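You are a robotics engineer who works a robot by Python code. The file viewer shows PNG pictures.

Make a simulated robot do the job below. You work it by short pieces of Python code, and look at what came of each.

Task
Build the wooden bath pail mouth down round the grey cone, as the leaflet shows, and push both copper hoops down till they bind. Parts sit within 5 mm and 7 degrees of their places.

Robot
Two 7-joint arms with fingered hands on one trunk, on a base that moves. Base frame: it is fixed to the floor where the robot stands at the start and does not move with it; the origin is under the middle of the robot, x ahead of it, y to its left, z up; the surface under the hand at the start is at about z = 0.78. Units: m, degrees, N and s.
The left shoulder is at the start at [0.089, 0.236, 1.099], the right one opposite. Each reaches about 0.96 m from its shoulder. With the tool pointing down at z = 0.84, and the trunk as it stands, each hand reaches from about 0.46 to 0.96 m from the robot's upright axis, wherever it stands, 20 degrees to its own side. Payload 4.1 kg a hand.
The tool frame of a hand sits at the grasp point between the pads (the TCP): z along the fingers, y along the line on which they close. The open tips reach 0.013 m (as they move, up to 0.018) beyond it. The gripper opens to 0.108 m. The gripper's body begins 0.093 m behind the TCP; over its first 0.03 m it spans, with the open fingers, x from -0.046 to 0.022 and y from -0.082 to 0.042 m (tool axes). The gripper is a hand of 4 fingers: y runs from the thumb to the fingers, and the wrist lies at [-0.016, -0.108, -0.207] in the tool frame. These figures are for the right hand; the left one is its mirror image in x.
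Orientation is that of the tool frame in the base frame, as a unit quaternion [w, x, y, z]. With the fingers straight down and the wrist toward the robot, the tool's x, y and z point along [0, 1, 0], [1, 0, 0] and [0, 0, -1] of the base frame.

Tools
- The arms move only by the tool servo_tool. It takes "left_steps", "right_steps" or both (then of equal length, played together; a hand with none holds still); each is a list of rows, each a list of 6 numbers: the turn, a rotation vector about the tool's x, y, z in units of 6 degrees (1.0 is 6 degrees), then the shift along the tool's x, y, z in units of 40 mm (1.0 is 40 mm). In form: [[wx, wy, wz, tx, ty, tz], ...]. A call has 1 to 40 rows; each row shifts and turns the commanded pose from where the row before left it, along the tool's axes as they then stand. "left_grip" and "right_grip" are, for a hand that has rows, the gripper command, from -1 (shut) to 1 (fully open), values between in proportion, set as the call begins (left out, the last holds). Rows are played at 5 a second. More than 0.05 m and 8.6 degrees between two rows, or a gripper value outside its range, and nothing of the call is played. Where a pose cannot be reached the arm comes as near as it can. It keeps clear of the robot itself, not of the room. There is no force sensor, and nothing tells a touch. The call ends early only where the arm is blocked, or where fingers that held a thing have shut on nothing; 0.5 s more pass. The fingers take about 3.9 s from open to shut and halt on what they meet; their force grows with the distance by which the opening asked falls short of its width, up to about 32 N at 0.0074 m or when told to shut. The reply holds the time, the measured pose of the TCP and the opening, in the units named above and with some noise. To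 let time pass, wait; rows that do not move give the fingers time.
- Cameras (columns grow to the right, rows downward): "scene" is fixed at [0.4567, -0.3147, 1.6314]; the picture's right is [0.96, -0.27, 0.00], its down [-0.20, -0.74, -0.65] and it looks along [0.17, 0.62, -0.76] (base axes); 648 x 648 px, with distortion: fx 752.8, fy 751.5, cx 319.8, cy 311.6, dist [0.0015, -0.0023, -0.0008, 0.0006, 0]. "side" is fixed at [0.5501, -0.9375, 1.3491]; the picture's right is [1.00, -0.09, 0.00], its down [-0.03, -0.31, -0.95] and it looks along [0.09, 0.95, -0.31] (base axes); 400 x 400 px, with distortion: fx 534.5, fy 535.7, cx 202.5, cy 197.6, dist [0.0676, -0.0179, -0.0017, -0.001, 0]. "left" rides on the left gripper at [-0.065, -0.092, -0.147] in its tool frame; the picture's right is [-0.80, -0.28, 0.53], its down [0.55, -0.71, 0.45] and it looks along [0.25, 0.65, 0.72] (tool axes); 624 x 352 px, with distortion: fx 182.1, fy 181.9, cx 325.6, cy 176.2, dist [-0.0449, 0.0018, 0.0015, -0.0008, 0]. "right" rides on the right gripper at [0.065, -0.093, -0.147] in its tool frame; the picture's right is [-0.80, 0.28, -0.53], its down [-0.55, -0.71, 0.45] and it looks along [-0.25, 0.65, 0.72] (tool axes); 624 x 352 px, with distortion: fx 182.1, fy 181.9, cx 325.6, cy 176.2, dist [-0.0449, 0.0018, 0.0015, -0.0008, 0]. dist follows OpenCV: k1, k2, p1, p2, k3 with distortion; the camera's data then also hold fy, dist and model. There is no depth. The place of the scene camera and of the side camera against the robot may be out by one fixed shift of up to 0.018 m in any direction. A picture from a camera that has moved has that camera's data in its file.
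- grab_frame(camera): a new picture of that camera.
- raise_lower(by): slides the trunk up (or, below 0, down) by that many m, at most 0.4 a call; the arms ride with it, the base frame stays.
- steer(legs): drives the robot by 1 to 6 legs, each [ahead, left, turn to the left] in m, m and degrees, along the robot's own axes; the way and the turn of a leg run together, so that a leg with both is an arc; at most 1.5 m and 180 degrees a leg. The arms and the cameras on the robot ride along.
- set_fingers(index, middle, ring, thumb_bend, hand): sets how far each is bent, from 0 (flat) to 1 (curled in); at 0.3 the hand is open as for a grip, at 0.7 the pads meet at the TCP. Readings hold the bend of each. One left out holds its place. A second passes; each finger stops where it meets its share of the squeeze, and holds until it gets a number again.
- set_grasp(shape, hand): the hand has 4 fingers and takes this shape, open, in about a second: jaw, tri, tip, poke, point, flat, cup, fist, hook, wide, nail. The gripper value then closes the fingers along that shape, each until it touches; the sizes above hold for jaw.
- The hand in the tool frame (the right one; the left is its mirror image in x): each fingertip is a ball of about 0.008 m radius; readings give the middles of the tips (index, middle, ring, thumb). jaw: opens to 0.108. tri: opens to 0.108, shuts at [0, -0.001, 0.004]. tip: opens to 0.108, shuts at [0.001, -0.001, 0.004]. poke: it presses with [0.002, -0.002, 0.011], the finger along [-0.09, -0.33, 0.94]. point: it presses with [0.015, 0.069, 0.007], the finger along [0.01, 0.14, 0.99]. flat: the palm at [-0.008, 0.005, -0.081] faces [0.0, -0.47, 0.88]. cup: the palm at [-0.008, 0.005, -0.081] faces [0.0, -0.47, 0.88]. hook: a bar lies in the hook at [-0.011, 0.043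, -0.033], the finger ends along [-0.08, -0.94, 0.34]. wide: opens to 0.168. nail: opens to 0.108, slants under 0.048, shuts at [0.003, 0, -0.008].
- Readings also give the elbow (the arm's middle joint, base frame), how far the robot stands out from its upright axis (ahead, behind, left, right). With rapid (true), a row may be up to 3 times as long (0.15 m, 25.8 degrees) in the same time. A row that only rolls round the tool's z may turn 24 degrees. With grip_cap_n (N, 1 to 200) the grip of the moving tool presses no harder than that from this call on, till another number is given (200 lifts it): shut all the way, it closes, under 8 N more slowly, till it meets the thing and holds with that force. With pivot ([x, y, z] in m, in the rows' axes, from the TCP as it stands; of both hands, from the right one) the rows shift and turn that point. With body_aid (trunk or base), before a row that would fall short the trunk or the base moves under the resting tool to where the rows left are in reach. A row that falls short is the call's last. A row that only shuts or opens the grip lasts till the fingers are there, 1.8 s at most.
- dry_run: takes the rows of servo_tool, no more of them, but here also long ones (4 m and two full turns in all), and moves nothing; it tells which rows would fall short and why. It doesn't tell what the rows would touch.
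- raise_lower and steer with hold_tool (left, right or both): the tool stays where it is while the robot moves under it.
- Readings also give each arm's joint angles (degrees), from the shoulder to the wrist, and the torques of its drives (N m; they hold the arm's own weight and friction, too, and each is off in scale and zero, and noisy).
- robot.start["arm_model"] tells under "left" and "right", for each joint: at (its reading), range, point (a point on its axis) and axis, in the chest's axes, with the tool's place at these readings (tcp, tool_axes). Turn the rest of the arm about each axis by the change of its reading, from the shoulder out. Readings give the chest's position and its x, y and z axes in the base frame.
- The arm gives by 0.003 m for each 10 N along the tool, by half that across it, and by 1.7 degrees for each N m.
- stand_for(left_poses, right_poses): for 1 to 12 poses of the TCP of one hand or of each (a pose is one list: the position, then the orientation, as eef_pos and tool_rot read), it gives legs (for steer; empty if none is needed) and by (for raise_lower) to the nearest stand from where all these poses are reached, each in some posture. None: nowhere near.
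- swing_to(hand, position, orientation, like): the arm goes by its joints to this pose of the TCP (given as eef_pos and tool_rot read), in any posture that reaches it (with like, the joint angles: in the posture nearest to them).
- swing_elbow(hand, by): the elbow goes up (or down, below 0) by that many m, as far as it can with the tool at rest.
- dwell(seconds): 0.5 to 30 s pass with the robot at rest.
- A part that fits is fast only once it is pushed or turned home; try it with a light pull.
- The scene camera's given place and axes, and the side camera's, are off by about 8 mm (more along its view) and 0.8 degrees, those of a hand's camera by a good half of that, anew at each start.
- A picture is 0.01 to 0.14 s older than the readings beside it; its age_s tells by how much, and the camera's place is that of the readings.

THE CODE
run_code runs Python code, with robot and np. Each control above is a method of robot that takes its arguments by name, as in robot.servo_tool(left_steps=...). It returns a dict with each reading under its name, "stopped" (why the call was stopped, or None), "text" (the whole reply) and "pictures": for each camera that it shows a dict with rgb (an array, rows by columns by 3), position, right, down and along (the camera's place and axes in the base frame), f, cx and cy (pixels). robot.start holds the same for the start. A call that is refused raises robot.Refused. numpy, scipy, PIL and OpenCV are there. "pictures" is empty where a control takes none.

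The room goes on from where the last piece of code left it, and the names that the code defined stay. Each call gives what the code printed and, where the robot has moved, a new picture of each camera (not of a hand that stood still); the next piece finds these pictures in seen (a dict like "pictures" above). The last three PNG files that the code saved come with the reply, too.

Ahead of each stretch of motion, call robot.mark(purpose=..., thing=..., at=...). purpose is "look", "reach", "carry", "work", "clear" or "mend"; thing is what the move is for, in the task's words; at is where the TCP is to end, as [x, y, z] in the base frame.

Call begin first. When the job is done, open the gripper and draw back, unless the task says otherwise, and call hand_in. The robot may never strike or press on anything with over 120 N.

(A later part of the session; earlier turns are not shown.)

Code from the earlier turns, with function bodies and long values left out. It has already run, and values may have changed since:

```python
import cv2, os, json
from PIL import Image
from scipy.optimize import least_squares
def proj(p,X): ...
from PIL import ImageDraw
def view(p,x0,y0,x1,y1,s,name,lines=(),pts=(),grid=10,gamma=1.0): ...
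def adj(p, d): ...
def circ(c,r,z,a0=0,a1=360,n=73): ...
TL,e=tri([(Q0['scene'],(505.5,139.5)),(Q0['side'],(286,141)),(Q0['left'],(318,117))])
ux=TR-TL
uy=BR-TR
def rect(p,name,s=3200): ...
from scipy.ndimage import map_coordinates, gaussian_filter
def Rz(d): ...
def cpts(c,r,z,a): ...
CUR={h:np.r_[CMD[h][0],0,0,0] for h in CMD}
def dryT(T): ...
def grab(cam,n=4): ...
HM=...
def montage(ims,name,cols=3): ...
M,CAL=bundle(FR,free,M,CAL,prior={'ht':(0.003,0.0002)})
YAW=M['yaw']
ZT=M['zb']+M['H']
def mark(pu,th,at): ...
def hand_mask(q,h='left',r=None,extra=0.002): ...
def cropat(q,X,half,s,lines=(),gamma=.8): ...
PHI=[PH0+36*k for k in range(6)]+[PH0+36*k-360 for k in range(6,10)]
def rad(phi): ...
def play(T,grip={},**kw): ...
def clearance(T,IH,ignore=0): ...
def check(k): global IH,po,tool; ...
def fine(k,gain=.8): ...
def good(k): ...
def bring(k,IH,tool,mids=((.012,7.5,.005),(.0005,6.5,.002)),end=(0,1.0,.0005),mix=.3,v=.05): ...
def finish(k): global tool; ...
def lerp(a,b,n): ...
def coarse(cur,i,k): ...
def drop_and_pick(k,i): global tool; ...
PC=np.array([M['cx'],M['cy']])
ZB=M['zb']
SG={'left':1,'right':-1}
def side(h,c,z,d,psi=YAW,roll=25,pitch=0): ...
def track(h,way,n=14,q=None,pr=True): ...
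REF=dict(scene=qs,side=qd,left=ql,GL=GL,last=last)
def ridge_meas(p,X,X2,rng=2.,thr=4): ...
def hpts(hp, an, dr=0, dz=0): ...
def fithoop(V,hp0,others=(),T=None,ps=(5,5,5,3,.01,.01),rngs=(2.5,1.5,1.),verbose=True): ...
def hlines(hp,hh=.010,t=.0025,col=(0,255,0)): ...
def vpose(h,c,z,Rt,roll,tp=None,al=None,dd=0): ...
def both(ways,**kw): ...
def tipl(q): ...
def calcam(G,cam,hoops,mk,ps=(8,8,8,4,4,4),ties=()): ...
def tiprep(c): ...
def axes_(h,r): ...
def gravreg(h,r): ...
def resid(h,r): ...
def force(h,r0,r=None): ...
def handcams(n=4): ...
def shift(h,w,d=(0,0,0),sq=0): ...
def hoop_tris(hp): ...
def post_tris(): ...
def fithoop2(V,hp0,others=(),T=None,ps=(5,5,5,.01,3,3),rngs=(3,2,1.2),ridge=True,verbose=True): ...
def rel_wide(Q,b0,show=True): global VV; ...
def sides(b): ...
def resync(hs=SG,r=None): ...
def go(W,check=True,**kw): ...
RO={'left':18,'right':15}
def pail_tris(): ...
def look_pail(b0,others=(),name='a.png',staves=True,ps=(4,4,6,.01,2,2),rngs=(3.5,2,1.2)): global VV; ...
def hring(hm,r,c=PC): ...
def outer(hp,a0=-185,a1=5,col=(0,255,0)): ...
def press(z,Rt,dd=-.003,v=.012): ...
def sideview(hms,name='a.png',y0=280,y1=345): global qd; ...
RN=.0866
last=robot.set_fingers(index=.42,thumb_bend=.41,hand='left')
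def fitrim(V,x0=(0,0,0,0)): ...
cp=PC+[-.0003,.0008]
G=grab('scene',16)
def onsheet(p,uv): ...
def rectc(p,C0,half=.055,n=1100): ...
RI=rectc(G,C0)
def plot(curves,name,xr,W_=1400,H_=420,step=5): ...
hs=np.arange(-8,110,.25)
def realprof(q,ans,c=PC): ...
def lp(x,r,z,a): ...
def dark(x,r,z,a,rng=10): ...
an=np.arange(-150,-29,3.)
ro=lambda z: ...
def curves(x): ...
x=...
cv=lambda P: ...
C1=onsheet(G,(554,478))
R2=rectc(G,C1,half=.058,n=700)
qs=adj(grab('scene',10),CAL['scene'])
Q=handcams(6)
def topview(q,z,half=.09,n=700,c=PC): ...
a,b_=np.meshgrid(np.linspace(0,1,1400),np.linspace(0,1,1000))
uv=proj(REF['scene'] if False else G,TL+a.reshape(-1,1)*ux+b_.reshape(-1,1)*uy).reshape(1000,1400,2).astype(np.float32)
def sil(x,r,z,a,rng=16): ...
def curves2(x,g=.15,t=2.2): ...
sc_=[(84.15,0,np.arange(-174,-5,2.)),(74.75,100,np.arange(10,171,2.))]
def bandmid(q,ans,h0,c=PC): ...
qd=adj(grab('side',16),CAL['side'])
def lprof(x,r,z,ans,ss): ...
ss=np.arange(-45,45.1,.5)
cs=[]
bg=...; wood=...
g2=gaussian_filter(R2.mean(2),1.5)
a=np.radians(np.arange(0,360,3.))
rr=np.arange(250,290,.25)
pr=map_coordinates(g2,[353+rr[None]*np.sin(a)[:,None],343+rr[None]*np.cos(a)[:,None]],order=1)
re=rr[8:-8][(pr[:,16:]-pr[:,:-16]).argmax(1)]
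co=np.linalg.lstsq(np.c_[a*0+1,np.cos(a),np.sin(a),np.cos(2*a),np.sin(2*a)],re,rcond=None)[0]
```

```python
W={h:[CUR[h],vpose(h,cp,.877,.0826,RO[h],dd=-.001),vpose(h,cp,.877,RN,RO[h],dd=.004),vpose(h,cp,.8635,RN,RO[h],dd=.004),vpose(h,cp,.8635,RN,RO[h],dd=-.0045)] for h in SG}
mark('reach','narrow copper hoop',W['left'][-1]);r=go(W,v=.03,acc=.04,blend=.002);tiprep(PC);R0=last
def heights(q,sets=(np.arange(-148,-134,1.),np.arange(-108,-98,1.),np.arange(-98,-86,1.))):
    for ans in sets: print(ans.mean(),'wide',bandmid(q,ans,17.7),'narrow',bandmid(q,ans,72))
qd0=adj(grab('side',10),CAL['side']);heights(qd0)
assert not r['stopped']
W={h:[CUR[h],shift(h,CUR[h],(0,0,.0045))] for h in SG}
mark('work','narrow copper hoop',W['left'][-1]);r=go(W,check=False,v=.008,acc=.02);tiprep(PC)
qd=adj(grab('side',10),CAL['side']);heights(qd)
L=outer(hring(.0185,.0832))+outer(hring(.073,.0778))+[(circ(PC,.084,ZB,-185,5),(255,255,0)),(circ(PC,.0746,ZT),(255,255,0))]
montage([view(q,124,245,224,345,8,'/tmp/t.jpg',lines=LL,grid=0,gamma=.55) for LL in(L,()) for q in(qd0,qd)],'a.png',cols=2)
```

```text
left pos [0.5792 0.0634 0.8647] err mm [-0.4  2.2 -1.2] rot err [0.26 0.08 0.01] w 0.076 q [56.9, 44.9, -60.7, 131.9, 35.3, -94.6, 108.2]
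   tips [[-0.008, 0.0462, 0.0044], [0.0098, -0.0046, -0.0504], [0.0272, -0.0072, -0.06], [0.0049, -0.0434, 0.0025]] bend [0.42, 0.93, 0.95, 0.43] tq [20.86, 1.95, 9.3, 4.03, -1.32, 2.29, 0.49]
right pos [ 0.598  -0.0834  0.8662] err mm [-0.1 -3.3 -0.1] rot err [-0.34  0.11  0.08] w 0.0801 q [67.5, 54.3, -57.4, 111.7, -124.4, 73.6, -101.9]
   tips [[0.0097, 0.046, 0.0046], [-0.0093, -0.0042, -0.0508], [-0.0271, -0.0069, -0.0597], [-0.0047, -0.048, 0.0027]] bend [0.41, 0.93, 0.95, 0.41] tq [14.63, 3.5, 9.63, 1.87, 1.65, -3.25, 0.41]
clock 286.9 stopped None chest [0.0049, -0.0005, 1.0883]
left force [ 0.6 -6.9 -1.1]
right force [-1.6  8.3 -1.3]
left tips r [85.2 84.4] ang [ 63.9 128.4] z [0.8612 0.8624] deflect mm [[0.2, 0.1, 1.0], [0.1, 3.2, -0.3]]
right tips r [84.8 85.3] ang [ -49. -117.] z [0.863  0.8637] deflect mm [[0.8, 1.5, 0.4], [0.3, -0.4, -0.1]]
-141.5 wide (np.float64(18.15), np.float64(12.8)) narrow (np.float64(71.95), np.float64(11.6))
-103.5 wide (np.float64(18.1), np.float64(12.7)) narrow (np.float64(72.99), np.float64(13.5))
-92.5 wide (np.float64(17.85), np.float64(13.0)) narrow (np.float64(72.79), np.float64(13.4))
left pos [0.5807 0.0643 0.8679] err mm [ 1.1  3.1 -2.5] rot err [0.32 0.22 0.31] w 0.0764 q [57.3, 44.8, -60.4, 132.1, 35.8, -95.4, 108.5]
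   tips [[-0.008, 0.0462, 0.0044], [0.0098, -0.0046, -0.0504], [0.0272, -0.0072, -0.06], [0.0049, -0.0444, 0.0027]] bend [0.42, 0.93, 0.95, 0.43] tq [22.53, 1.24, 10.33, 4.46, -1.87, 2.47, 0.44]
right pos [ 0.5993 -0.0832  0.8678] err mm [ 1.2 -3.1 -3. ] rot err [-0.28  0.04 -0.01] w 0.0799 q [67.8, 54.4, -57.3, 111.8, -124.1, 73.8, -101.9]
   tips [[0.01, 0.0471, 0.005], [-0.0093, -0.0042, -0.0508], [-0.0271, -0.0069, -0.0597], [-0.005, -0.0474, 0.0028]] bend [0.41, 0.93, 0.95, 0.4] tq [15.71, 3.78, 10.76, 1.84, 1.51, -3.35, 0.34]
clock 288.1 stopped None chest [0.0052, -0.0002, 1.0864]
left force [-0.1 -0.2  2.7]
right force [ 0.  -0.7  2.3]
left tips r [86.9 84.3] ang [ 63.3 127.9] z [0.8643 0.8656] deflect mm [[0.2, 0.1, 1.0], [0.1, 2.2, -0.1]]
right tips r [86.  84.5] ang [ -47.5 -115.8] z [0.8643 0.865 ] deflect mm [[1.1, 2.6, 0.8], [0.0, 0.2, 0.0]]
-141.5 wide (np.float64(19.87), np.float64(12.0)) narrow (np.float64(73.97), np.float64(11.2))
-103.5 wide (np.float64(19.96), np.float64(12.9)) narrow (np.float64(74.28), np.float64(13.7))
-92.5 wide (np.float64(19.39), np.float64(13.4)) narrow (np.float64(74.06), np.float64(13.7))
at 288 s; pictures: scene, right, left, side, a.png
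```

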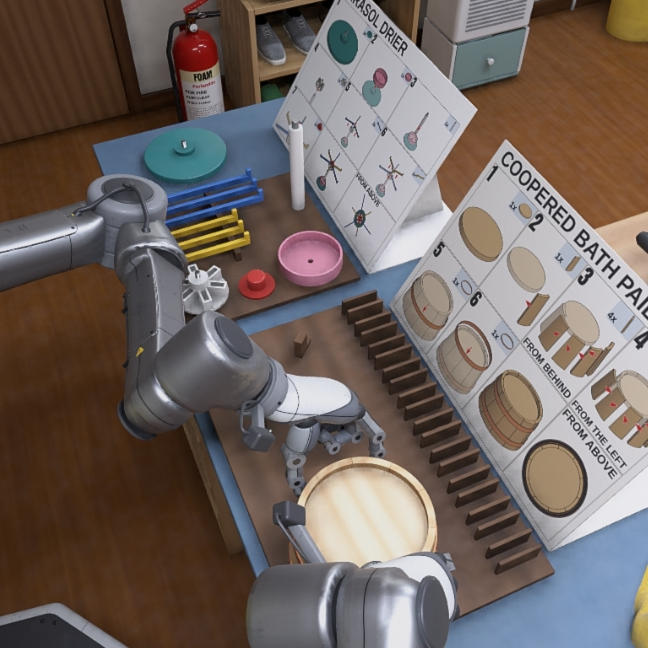

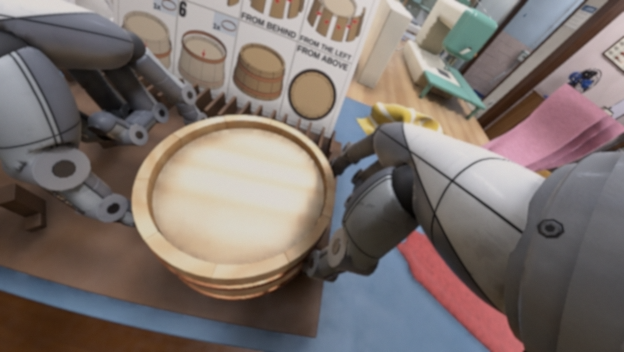

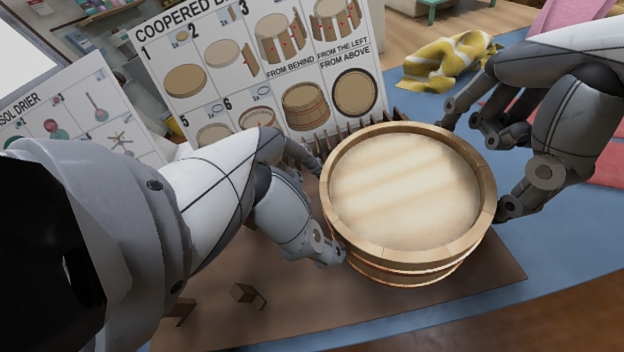

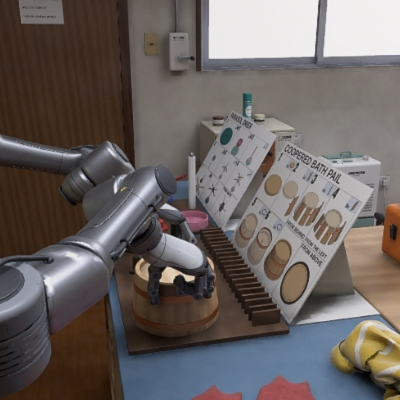

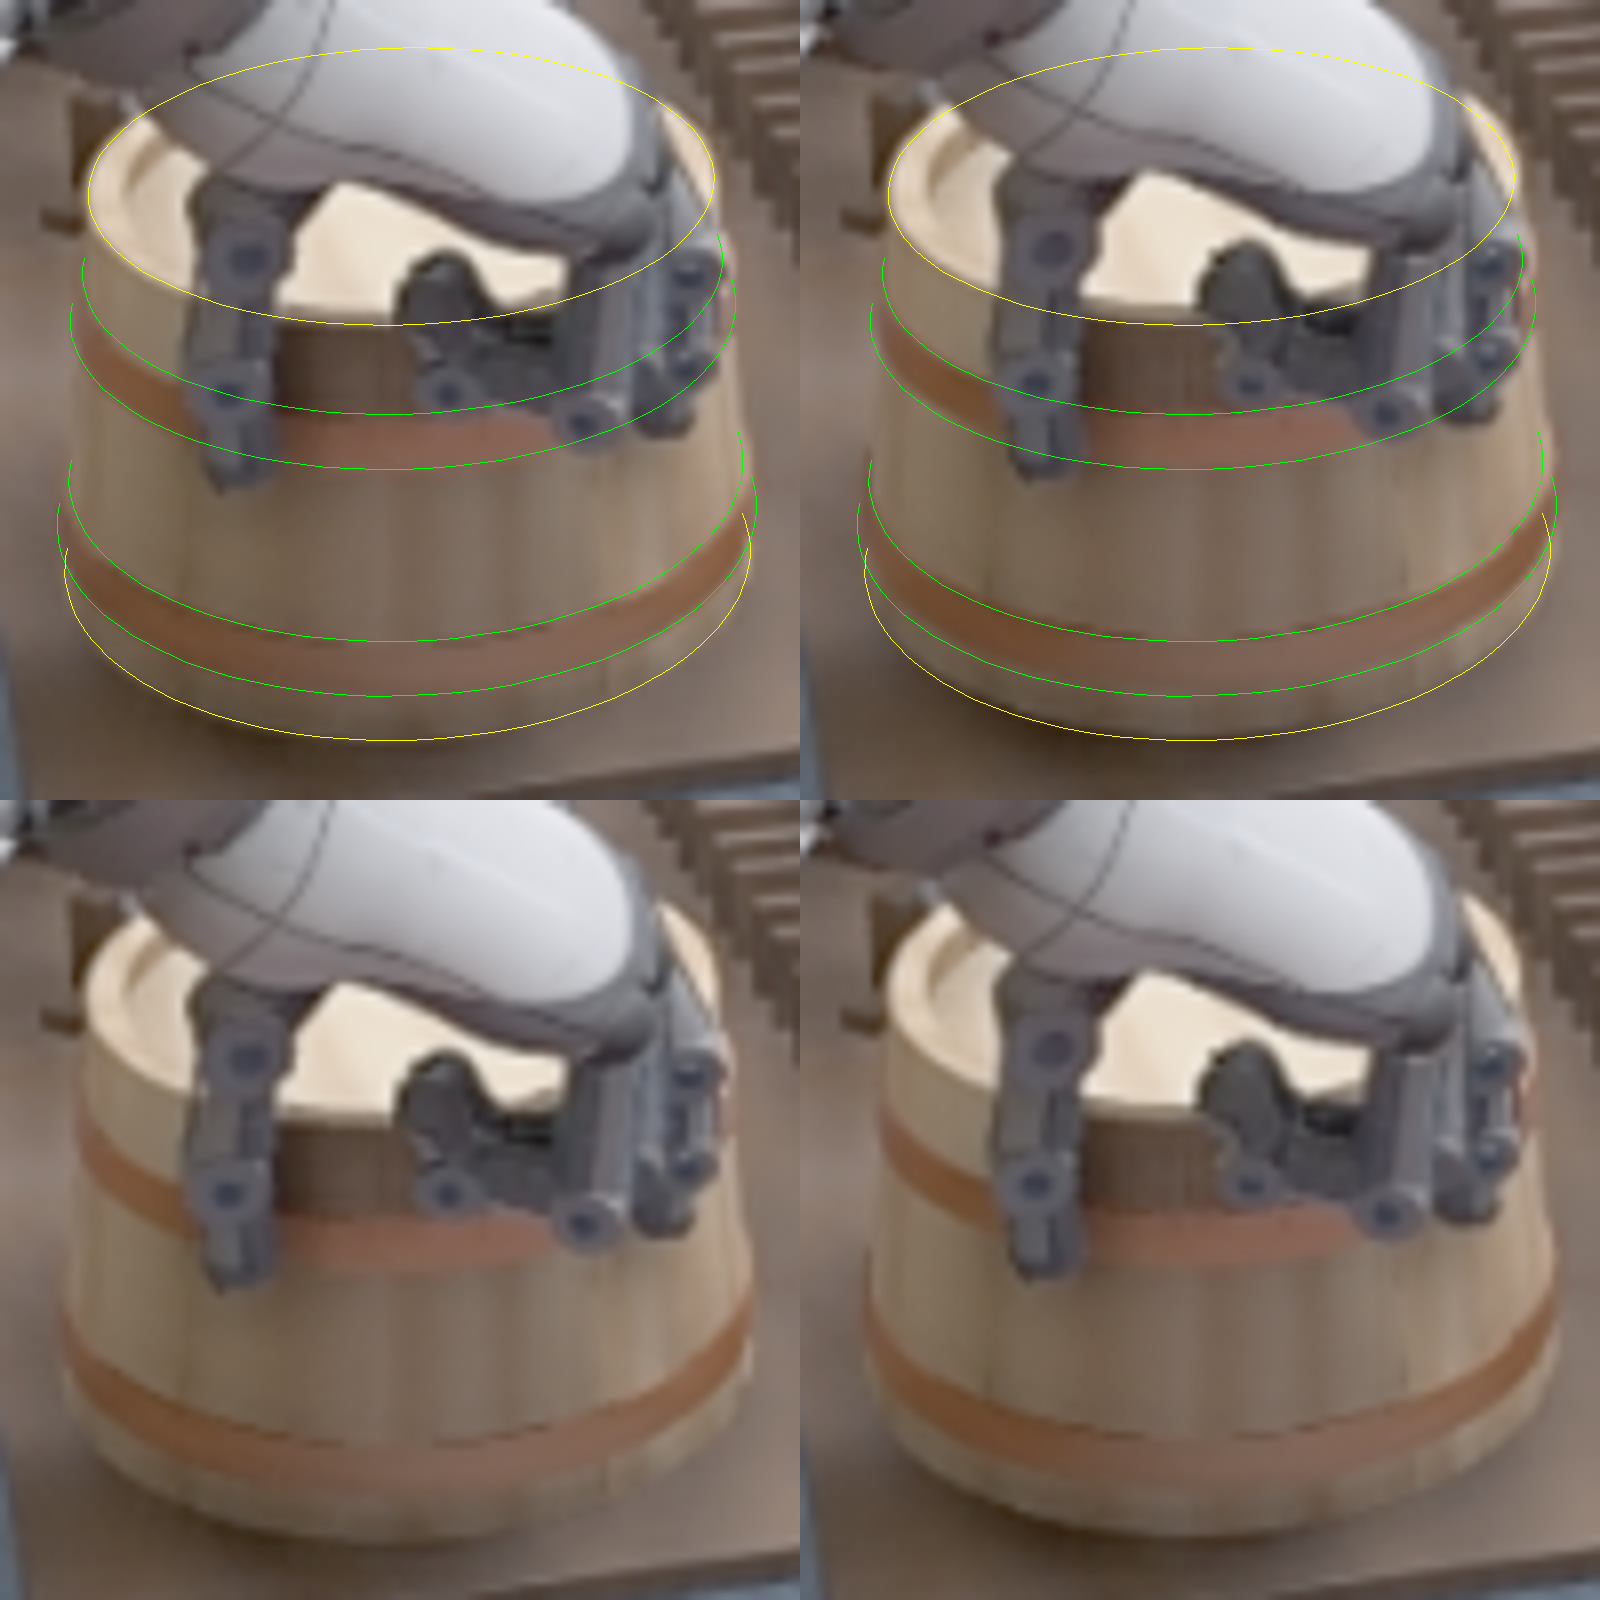

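```python
W={h:[CUR[h],shift(h,CUR[h],(0,0,-.0045))] for h in SG}
mark('work','narrow copper hoop',W['left'][-1]);r=go(W,check=False,v=.008,acc=.02)
W={h:[CUR[h],shift(h,CUR[h],(0,0,0),-.03),shift(h,CUR[h],(0,0,.13),-.17)+np.array([-.05 if h=='right' else 0,0,0,0,0,0])] for h in SG}
for h in SG: W[h][-1][3:]=[0,0,-SG[h]*10]
mark('clear','narrow copper hoop',W['left'][-1]);T=both(W,v=.15,acc=.1,blend=.015);t=dryT(T);assert t.startswith('every'),t
r=play(T,grip={'left':1,'right':1})
if r['stopped']: resync()
```

```text
left pos [0.5804 0.0636 0.8644] err mm [ 0.8  2.4 -1.5] rot err [0.08 0.1  0.25] w 0.077 q [57.0, 44.7, -60.6, 131.8, 35.3, -95.0, 108.3]
   tips [[-0.008, 0.0462, 0.0044], [0.0098, -0.0046, -0.0504], [0.0272, -0.0072, -0.06], [0.0051, -0.0449, 0.0024]] bend [0.42, 0.93, 0.95, 0.43] tq [20.61, 1.76, 9.47, 4.03, -1.27, 2.54, 0.36]
right pos [ 0.5984 -0.0832  0.8671] err mm [ 0.3 -3.1  0.8] rot err [-0.36  0.12 -0.  ] w 0.0798 q [67.6, 54.3, -57.4, 111.6, -124.3, 73.6, -101.9]
   tips [[0.01, 0.0471, 0.005], [-0.0093, -0.0042, -0.0508], [-0.0271, -0.0069, -0.0597], [-0.005, -0.0474, 0.0028]] bend [0.41, 0.93, 0.95, 0.4] tq [15.04, 1.59, 10.27, 2.77, 1.65, -3.61, 0.41]
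clock 289.5 stopped None chest [0.0044, -0.0006, 1.0886]
left force [ 0.7 -0.6 -0.5]
right force [-0.8  1.9 -0.2]
left pos [0.5583 0.2293 0.9961] err mm [-0.6 -0.6  0.2] rot err [ 0.18 -0.09 -0.07] w 0.104 q [58.9, 76.9, -41.5, 138.7, 66.5, -80.2, 78.7]
   tips [[-0.0009, 0.0602, 0.003], [0.0098, -0.0046, -0.0504], [0.0272, -0.0072, -0.06], [0.0067, -0.0607, 0.002]] bend [0.3, 0.93, 0.95, 0.33] tq [16.51, 9.58, 9.12, -1.25, -1.54, 0.27, 0.09]
right pos [ 0.5677 -0.2467  0.9958] err mm [-1.1  2.1 -0.5] rot err [-0.02 -0.06 -0.25] w 0.104 q [68.0, 81.6, -47.2, 114.9, -101.3, 71.3, -124.1]
   tips [[-0.0006, 0.0591, 0.0043], [-0.0093, -0.0042, -0.0508], [-0.0271, -0.0069, -0.0597], [-0.007, -0.0612, 0.0018]] bend [0.31, 0.93, 0.95, 0.31] tq [11.73, 10.38, 8.8, -3.74, 0.47, -0.87, 0.11]
clock 293.3 stopped None chest [0.004, -0.0006, 1.0887]
at 293 s; pictures: scene, right, left, side
```

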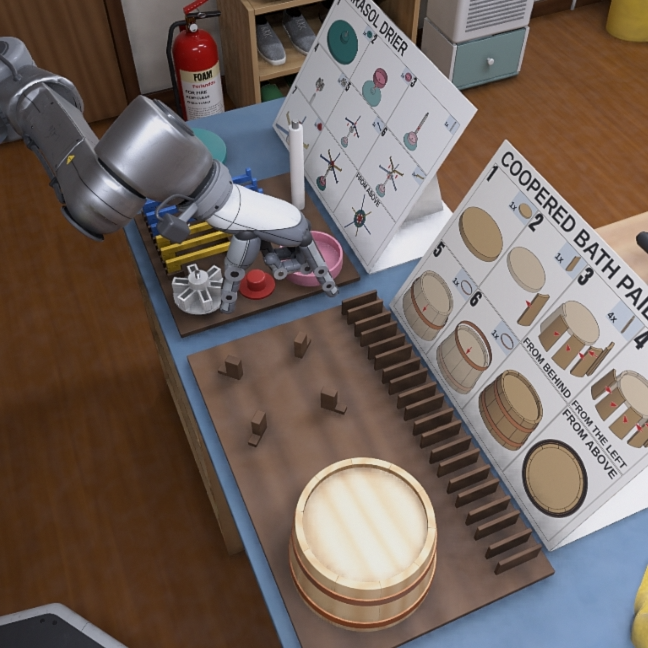

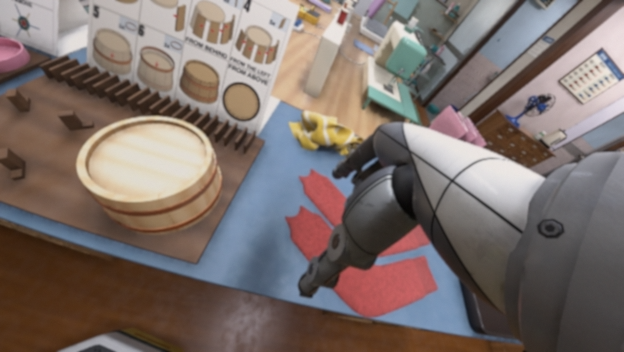

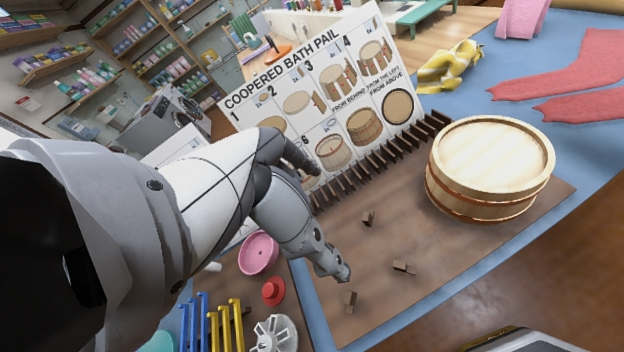

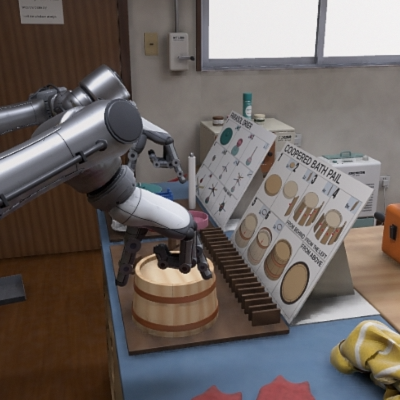

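```python
qs=adj(grab('scene',12),CAL['scene']);qd=adj(grab('side',12),CAL['side']);Q=handcams(8)
V=[(qs,None),(qd,hand_mask(qd,'right'))]
xr=fitrim(V);cF=PC+xr[:2]*1e-3
print('side');
for a0 in range(-160,-30,20): ans=np.arange(a0,a0+20,1.);print(ans.mean(),'wide',bandmid(qd,ans,17.7,cF)[0],'narrow',bandmid(qd,ans,72,cF)[0])
xl=fitrim([(Q['left'],HM['left'])]);ql=dict(Q['left']);ql['position']=ql['position']-np.r_[xl[:3]-xr[:3]]*1e-3
print('left')
for a0 in range(75,160,20): ans=np.arange(a0,a0+20,1.);print(ans.mean(),'wide',bandmid(ql,ans,17,cF)[0],'narrow',bandmid(ql,ans,71.5,cF)[0])
a=np.arange(0,360,.25);pr=np.mean([map_coordinates(qs['rgbf'].mean(2),proj(qs,cpts(cF,r_,ZT,a+YAW)).T[::-1],order=3) for r_ in(.069,.0705,.072)],0);pr-=gaussian_filter(pr,10,mode='wrap');fold=pr.reshape(10,-1).mean(0);print('seams off nominal, deg',(a[fold.argmin()]+18)%36-18)
c=np.r_[PC,.845];L=[circ(cF,M['rd'],M['zd'],-20,170)]
montage([cropat(qs,c,95,3.63,L),cropat(qd,c,52,6.6),cropat(ql,c,75,4.6),cropat(Q['right'],c,85,4.05)],'a.png',cols=2)
p0=robot.start['pictures'];montage([Image.fromarray(x_['rgb']).resize((648,648)) for x_ in(p0['scene'],qs,p0['side'],qd)],'b.png',cols=2)
```

```text
rim dx,dy,dz,dr [ 0.51 -0.52  0.01 -0.14] [0.13 0.19 0.28 0.09]
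side
-150.5 wide 18.02 narrow 72.49
-130.5 wide 18.21 narrow 72.48
-110.5 wide 18.29 narrow 72.53
-90.5 wide 18.2 narrow 72.5
-70.5 wide 18.41 narrow 72.47
-50.5 wide 18.17 narrow 72.41
-30.5 wide 17.64 narrow 72.25
rim dx,dy,dz,dr [ 1.91 -1.24  0.14  0.33] [0.29 0.4  0.48 0.18]
left
84.5 wide 17.89 narrow 72.32
104.5 wide 17.89 narrow 71.82
124.5 wide 16.36 narrow 70.97
144.5 wide 14.82 narrow 70.26
164.5 wide 22.84 narrow 69.33
seams off nominal, deg 5.0
at 293 s; pictures: a.png, b.png
```

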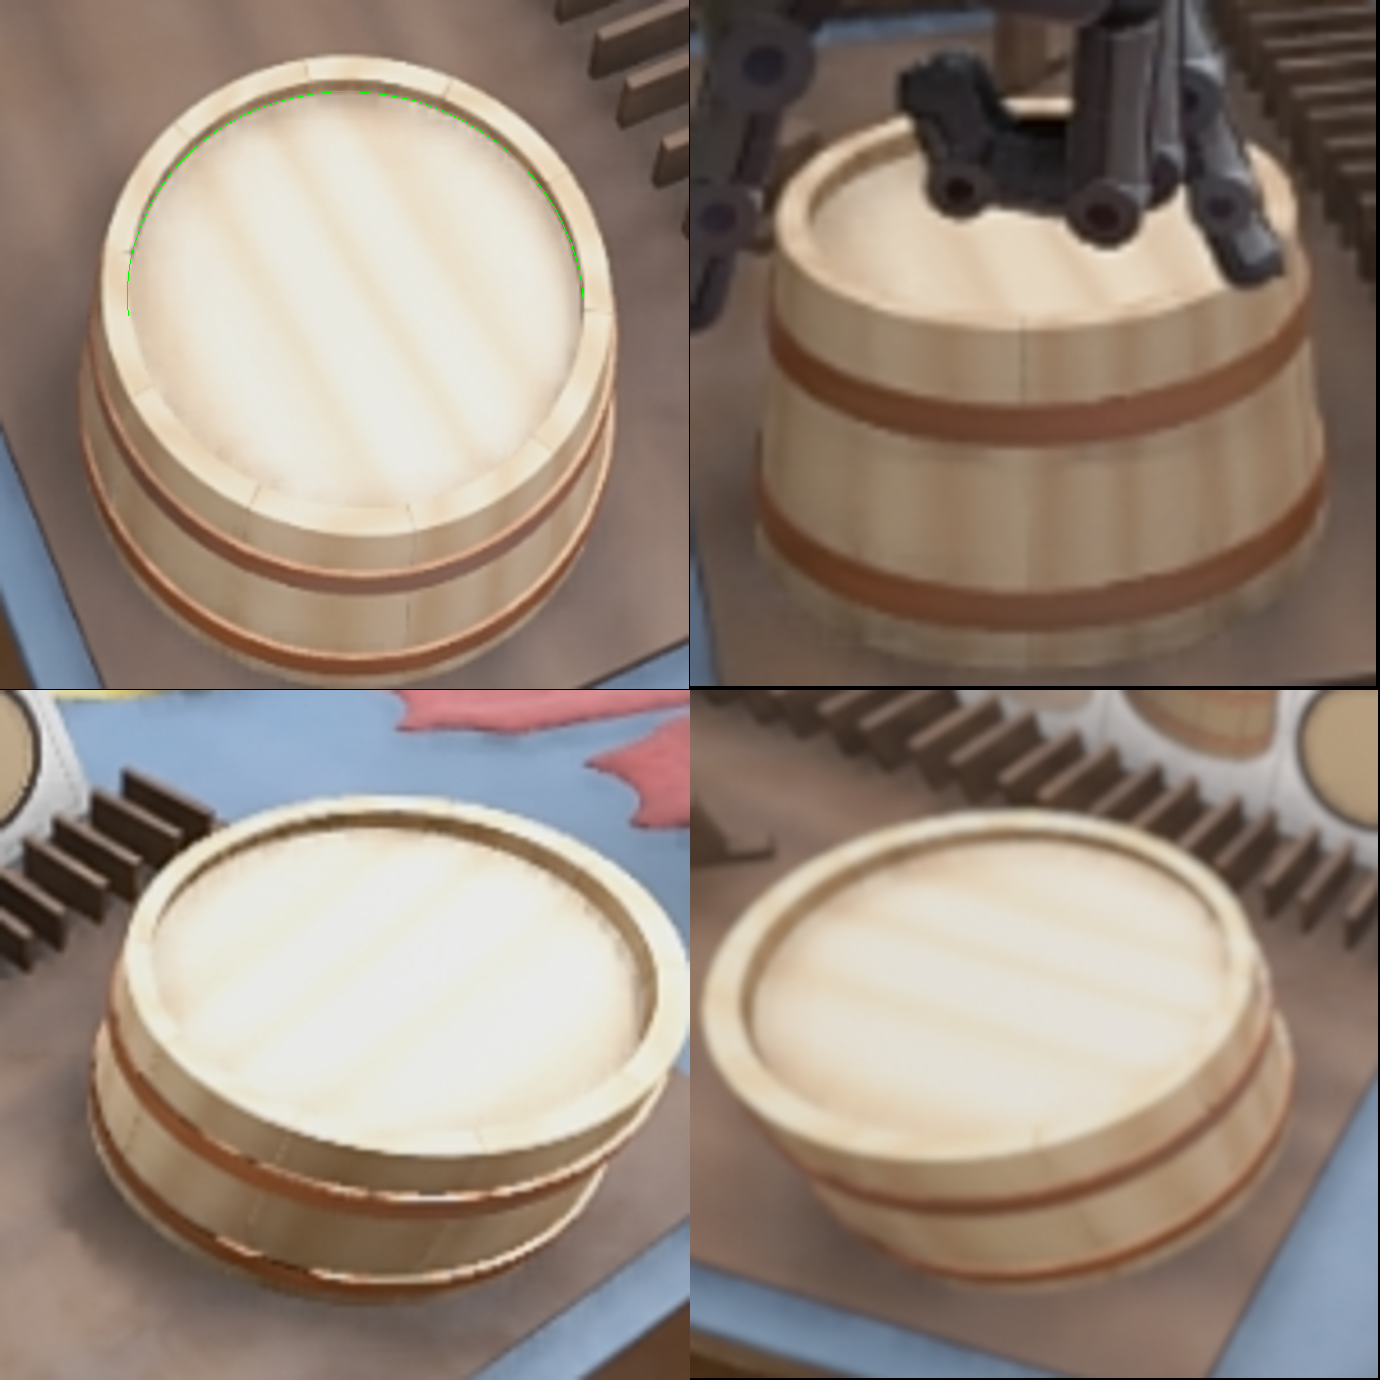

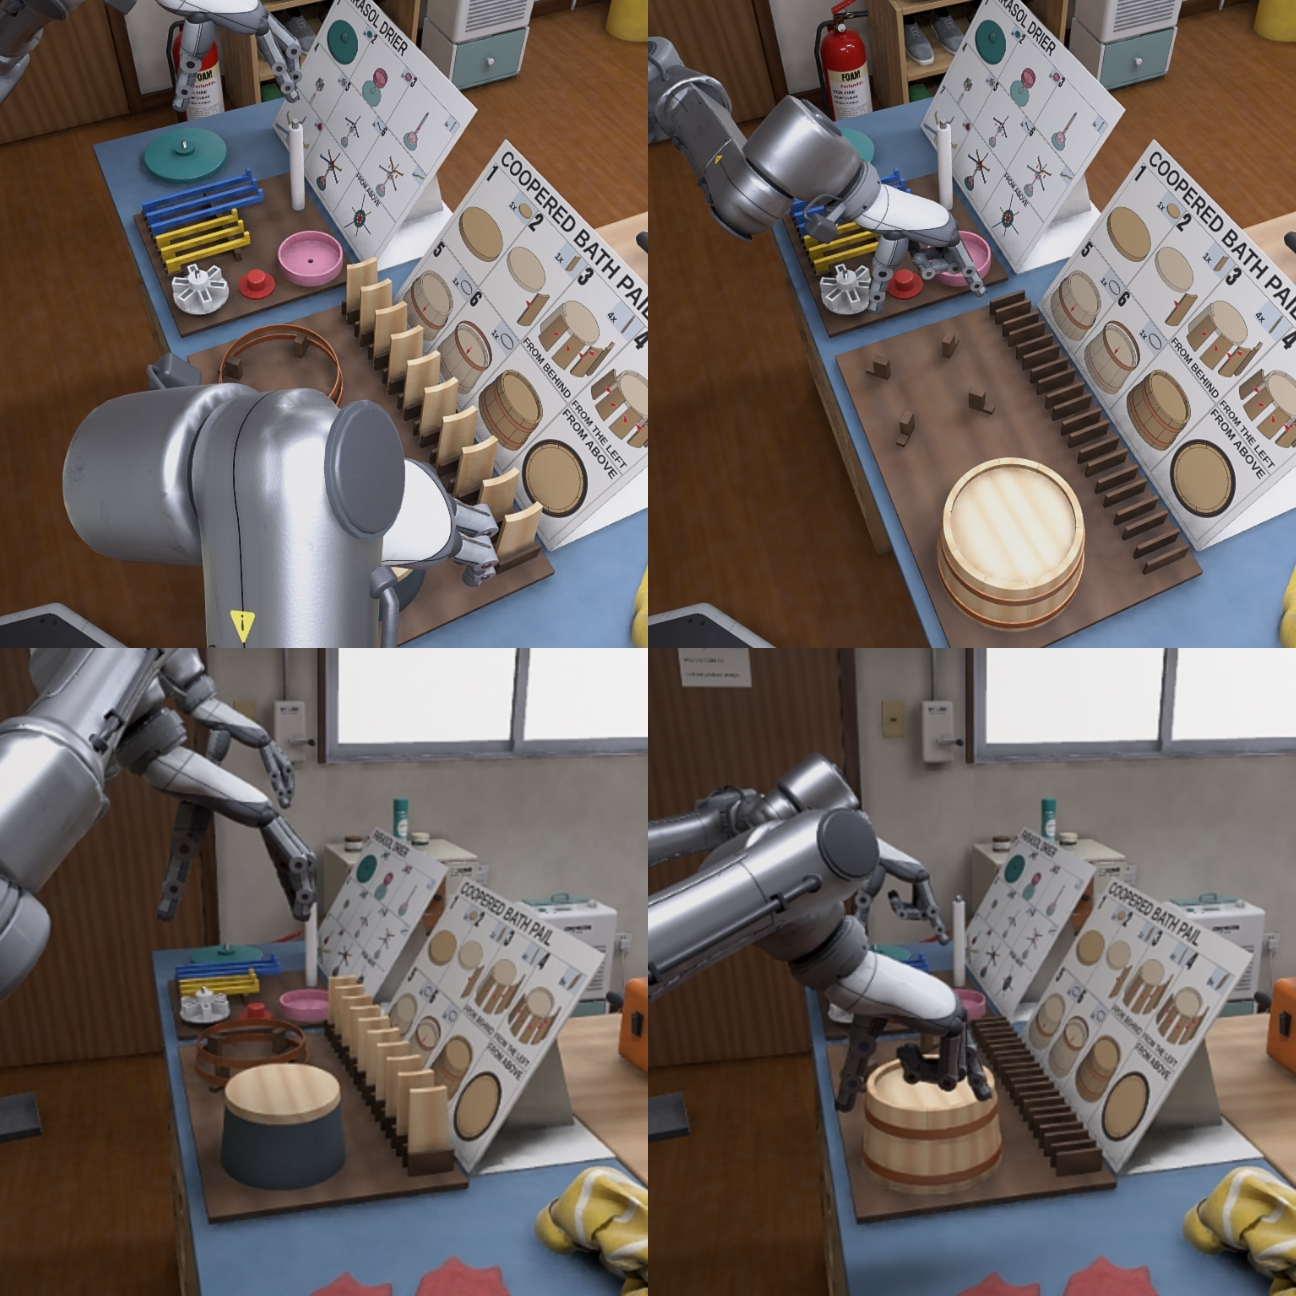

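```python
def seamprof(q):
    a=np.arange(0,360,.25);pr=np.mean([map_coordinates(q.get('rgbf',q['rgb']).mean(2),proj(q,cpts(cF,r_,ZT,a+YAW)).T[::-1],order=3) for r_ in(.069,.0705,.072)],0);pr-=gaussian_filter(pr,10,mode='wrap');fold=gaussian_filter(pr.reshape(10,-1).mean(0),1,mode='wrap');return (a[fold.argmin()]+18)%36-18,round(float(fold.min()/fold.std()),1)
qsA=qs;print(seamprof(qsA))
last=robot.dwell(seconds=5)
qs=adj(grab('scene',12),CAL['scene']);qd=adj(grab('side',12),CAL['side']);print(seamprof(qs))
for a0 in range(-140,-50,20): ans=np.arange(a0,a0+20,1.);print(ans.mean(),'wide',bandmid(qd,ans,17.7,cF)[0],'narrow',bandmid(qd,ans,72,cF)[0])
montage([topview(REF['scene'],ZT),topview(qsA,ZT),topview(qs,ZT)],'a.png',cols=2)
```

```text
(np.float64(5.0), -5.5)
(np.float64(5.0), -5.5)
-130.5 wide 18.2 narrow 72.48
-110.5 wide 18.3 narrow 72.55
-90.5 wide 18.19 narrow 72.53
-70.5 wide 18.44 narrow 72.48
-50.5 wide 18.17 narrow 72.43
at 298 s; pictures: scene, side, a.png
```

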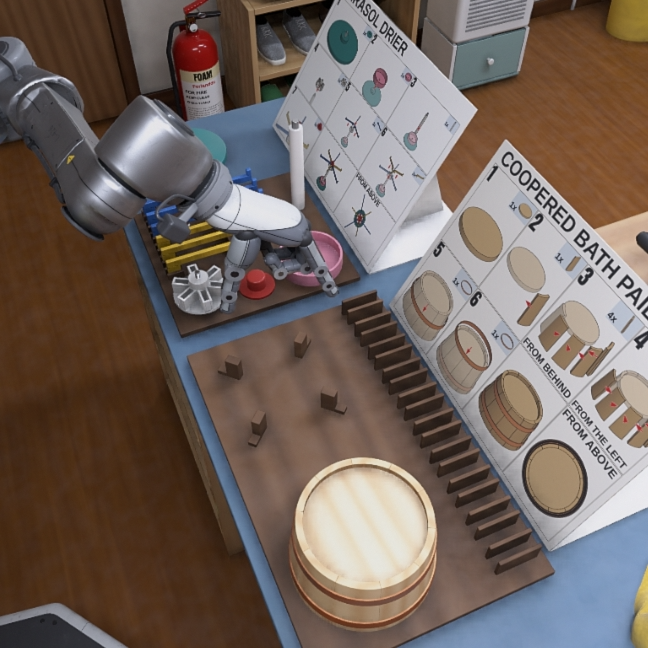

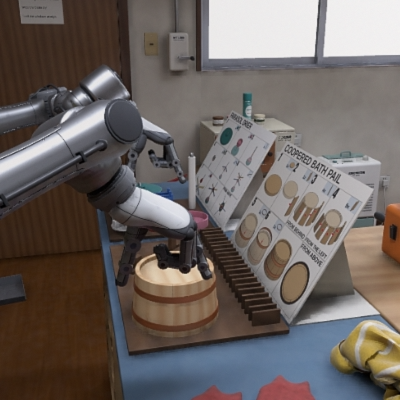

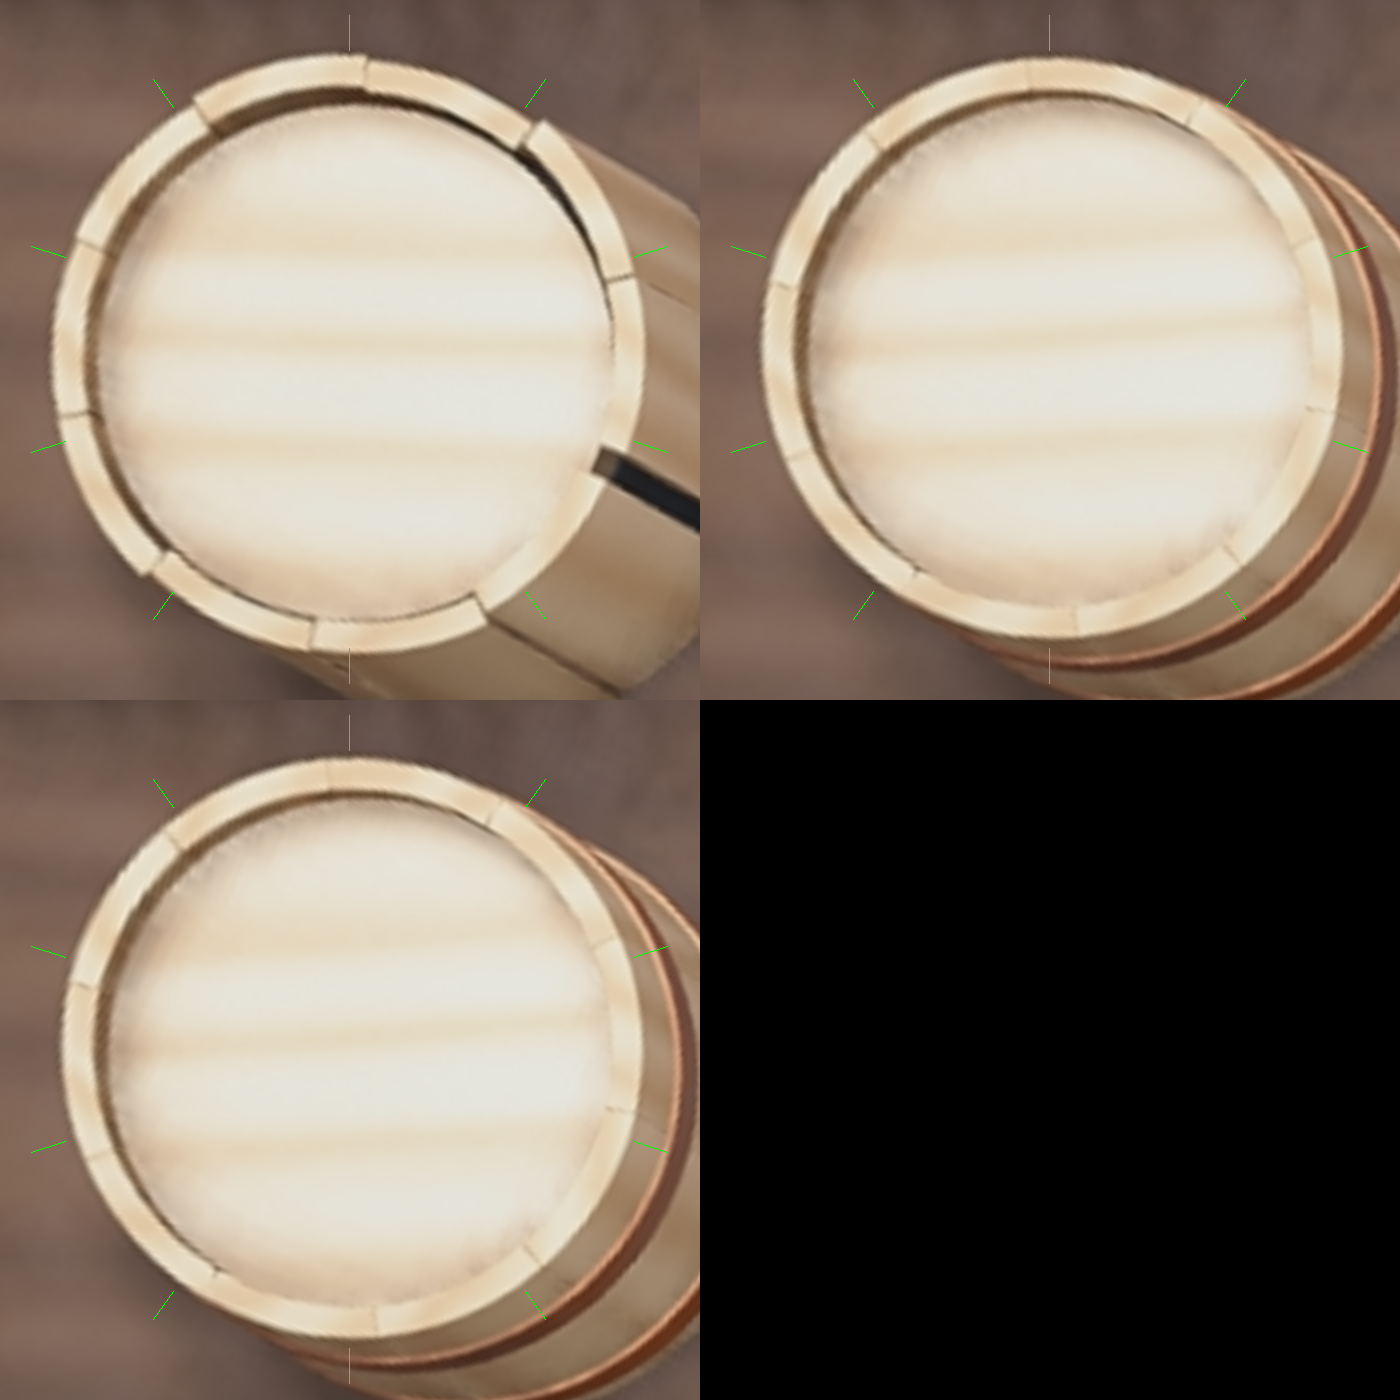

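```python
mark('mend','bath pail',vpose('left',cp,.833,.0866,RO['left']))
for h in SG: last=robot.set_fingers(index=.42,thumb_bend=.41,hand=h)
TP={h:np.array(last[h+'_fingertips'])[[0,3]] for h in SG};print(TP);R0=last
cp=PC+[0,.0004]
W={h:[CUR[h],vpose(h,cp,.88,.0866,RO[h],dd=.025),vpose(h,cp,.833,.0866,RO[h],dd=.012),vpose(h,cp,.833,.0866,RO[h],dd=-.003)] for h in SG}
r=go(W,v=.13,acc=.04,blend=.02);tiprep(cF)
qs=adj(grab('scene',8),CAL['scene']);print(seamprof(qs));topview(qs,ZT).save('a.png')
```

```text
{'left': array([[-0.0092,  0.0451,  0.005 ],
       [ 0.0053, -0.0472,  0.0033]]), 'right': array([[ 0.0089,  0.0603,  0.0036],
       [-0.005 , -0.0469,  0.0031]])}
left pos [0.5801 0.0647 0.8346] err mm [-0.2  1.6 -1.7] rot err [ 0.36  0.   -0.29] w 0.0803 q [54.7, 44.5, -64.1, 130.6, 30.4, -92.7, 109.5]
   tips [[-0.0092, 0.0462, 0.0038], [0.0098, -0.0046, -0.0504], [0.0272, -0.0072, -0.06], [0.0056, -0.0483, 0.0028]] bend [0.42, 0.93, 0.95, 0.39] tq [20.03, 2.82, 9.65, 4.87, -1.45, 1.73, 0.39]
right pos [ 0.5895 -0.0776  0.8334] err mm [-0.3 -1.1 -2.5] rot err [ 0.12 -0.06 -0.08] w 0.102 q [64.1, 52.9, -58.2, 112.4, -128.0, 71.8, -101.7]
   tips [[0.0086, 0.0688, 0.0015], [-0.0093, -0.0042, -0.0508], [-0.0271, -0.0069, -0.0597], [-0.005, -0.0469, 0.0031]] bend [0.25, 0.93, 0.95, 0.45] tq [14.63, 3.65, 9.31, 2.27, 1.17, -2.84, 0.36]
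clock 306.6 stopped None chest [0.0042, -0.0003, 1.0888]
left force [-2.7 -6.8  2.6]
right force [-3.2 10.5 -2.8]
left tips r [86.9 87.5] ang [ 63.9 130.4] z [0.8324 0.8317] deflect mm [[0.0, 1.1, -1.2], [0.3, -1.1, -0.5]]
right tips r [90.8 84.8] ang [ -40.3 -123.3] z [0.8323 0.8304] deflect mm [[-0.3, 8.5, -2.1], [0.0, 0.0, 0.0]]
(np.float64(6.0), -3.7)
at 307 s; pictures: scene, right, left, side, a.png
```

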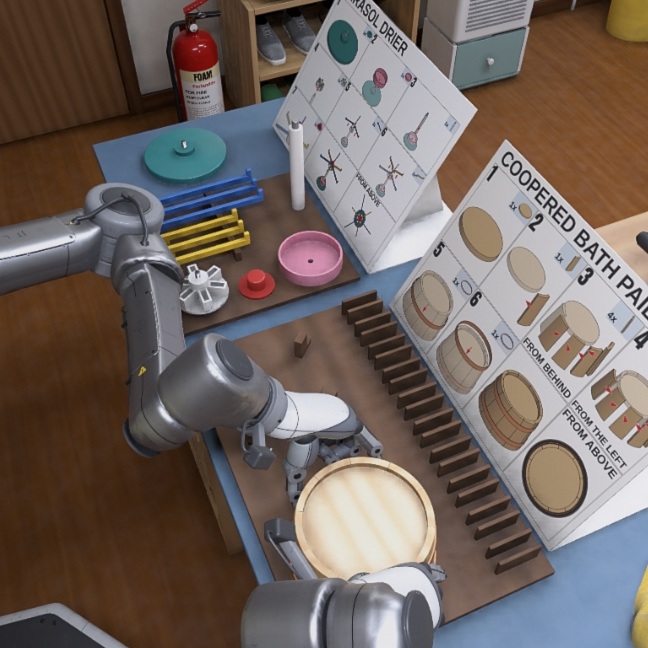

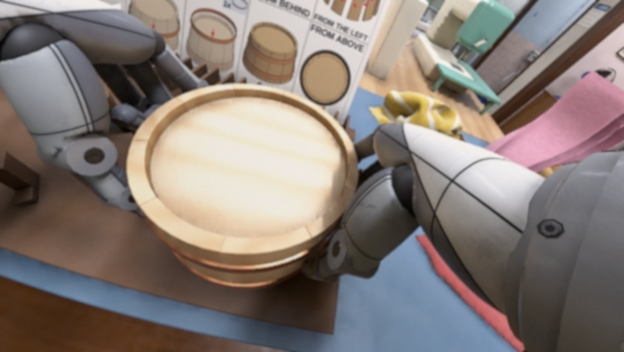

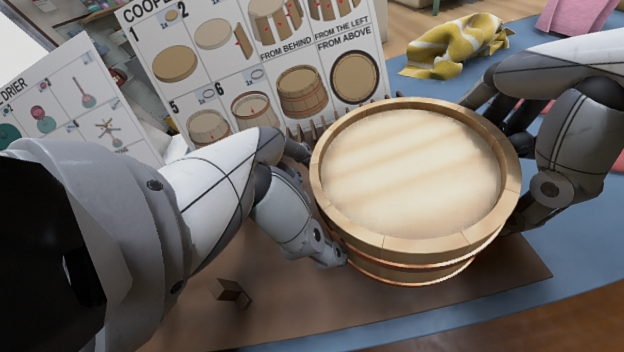

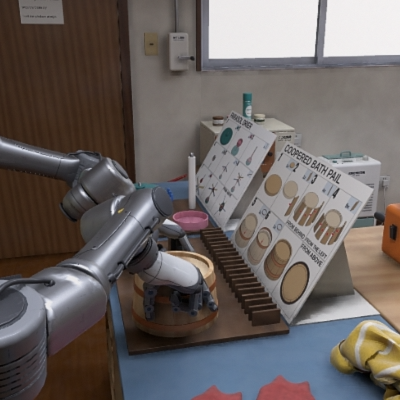

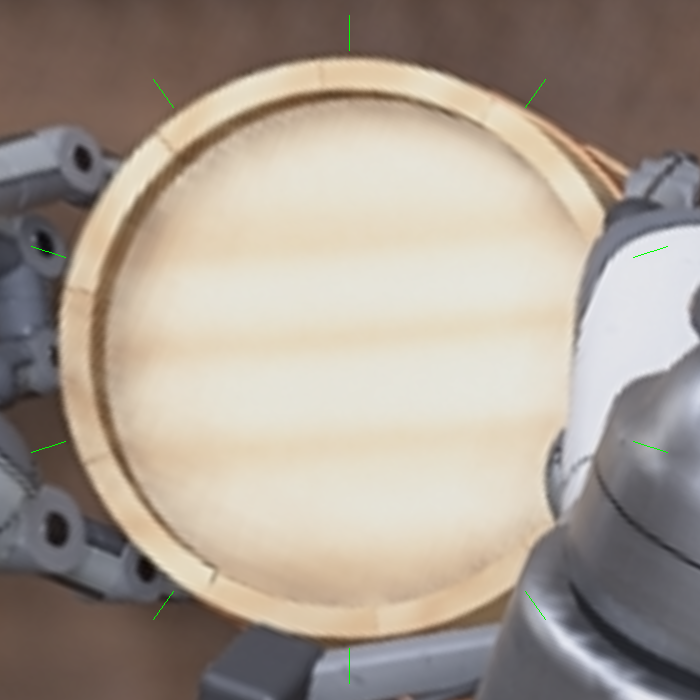

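```python
def turned(w,a):
    c=np.r_[cF,0];return np.r_[Rz(a)@(w[:3]-c)+c,w[3]+a,w[4:]]
W={h:[CUR[h],turned(CUR[h],-3),turned(CUR[h],-6)] for h in SG}
mark('mend','bath pail',W['left'][-1]);r=go(W,v=.01,acc=.02,w=8,blend=.001);tiprep(cF)
qs=adj(grab('scene',8),CAL['scene']);print(seamprof(qs));topview(qs,ZT).save('a.png')
```

```text
left pos [0.5872 0.0652 0.8362] err mm [-0.8  1.6 -0.1] rot err [0.46 0.   0.09] w 0.0784 q [54.7, 46.2, -63.3, 129.2, 32.4, -86.7, 103.4]
   tips [[-0.0082, 0.0471, 0.0035], [0.0098, -0.0046, -0.0504], [0.0272, -0.0072, -0.06], [0.005, -0.0453, 0.003]] bend [0.41, 0.93, 0.95, 0.42] tq [21.38, 3.63, 10.98, 3.63, -1.93, 2.09, 0.55]
right pos [ 0.5826 -0.077   0.8364] err mm [-0.3 -0.8  0.5] rot err [ 0.14  0.19 -0.42] w 0.1036 q [64.4, 51.6, -58.1, 114.6, -130.8, 77.7, -93.6]
   tips [[0.0079, 0.0676, 0.0013], [-0.0093, -0.0042, -0.0508], [-0.0271, -0.0069, -0.0597], [-0.0052, -0.0501, 0.003]] bend [0.25, 0.93, 0.95, 0.4] tq [14.47, 2.75, 8.9, 3.37, 1.3, -2.56, 0.24]
clock 308.5 stopped None chest [0.0038, 0.0001, 1.0888]
left force [ 1.9 -8.1  2.9]
right force [-6.6  9.6 -2.3]
left tips r [88.1 85.9] ang [ 58.5 123.4] z [0.8339 0.8332] deflect mm [[1.0, 2.0, -1.5], [-0.3, 1.9, -0.3]]
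right tips r [90.5 86.2] ang [ -47.1 -131.2] z [0.835  0.8338] deflect mm [[-1.0, 7.3, -2.3], [-0.2, -3.2, -0.1]]
(np.float64(-15.0), -2.4)
at 308 s; pictures: scene, right, left, side, a.png
```

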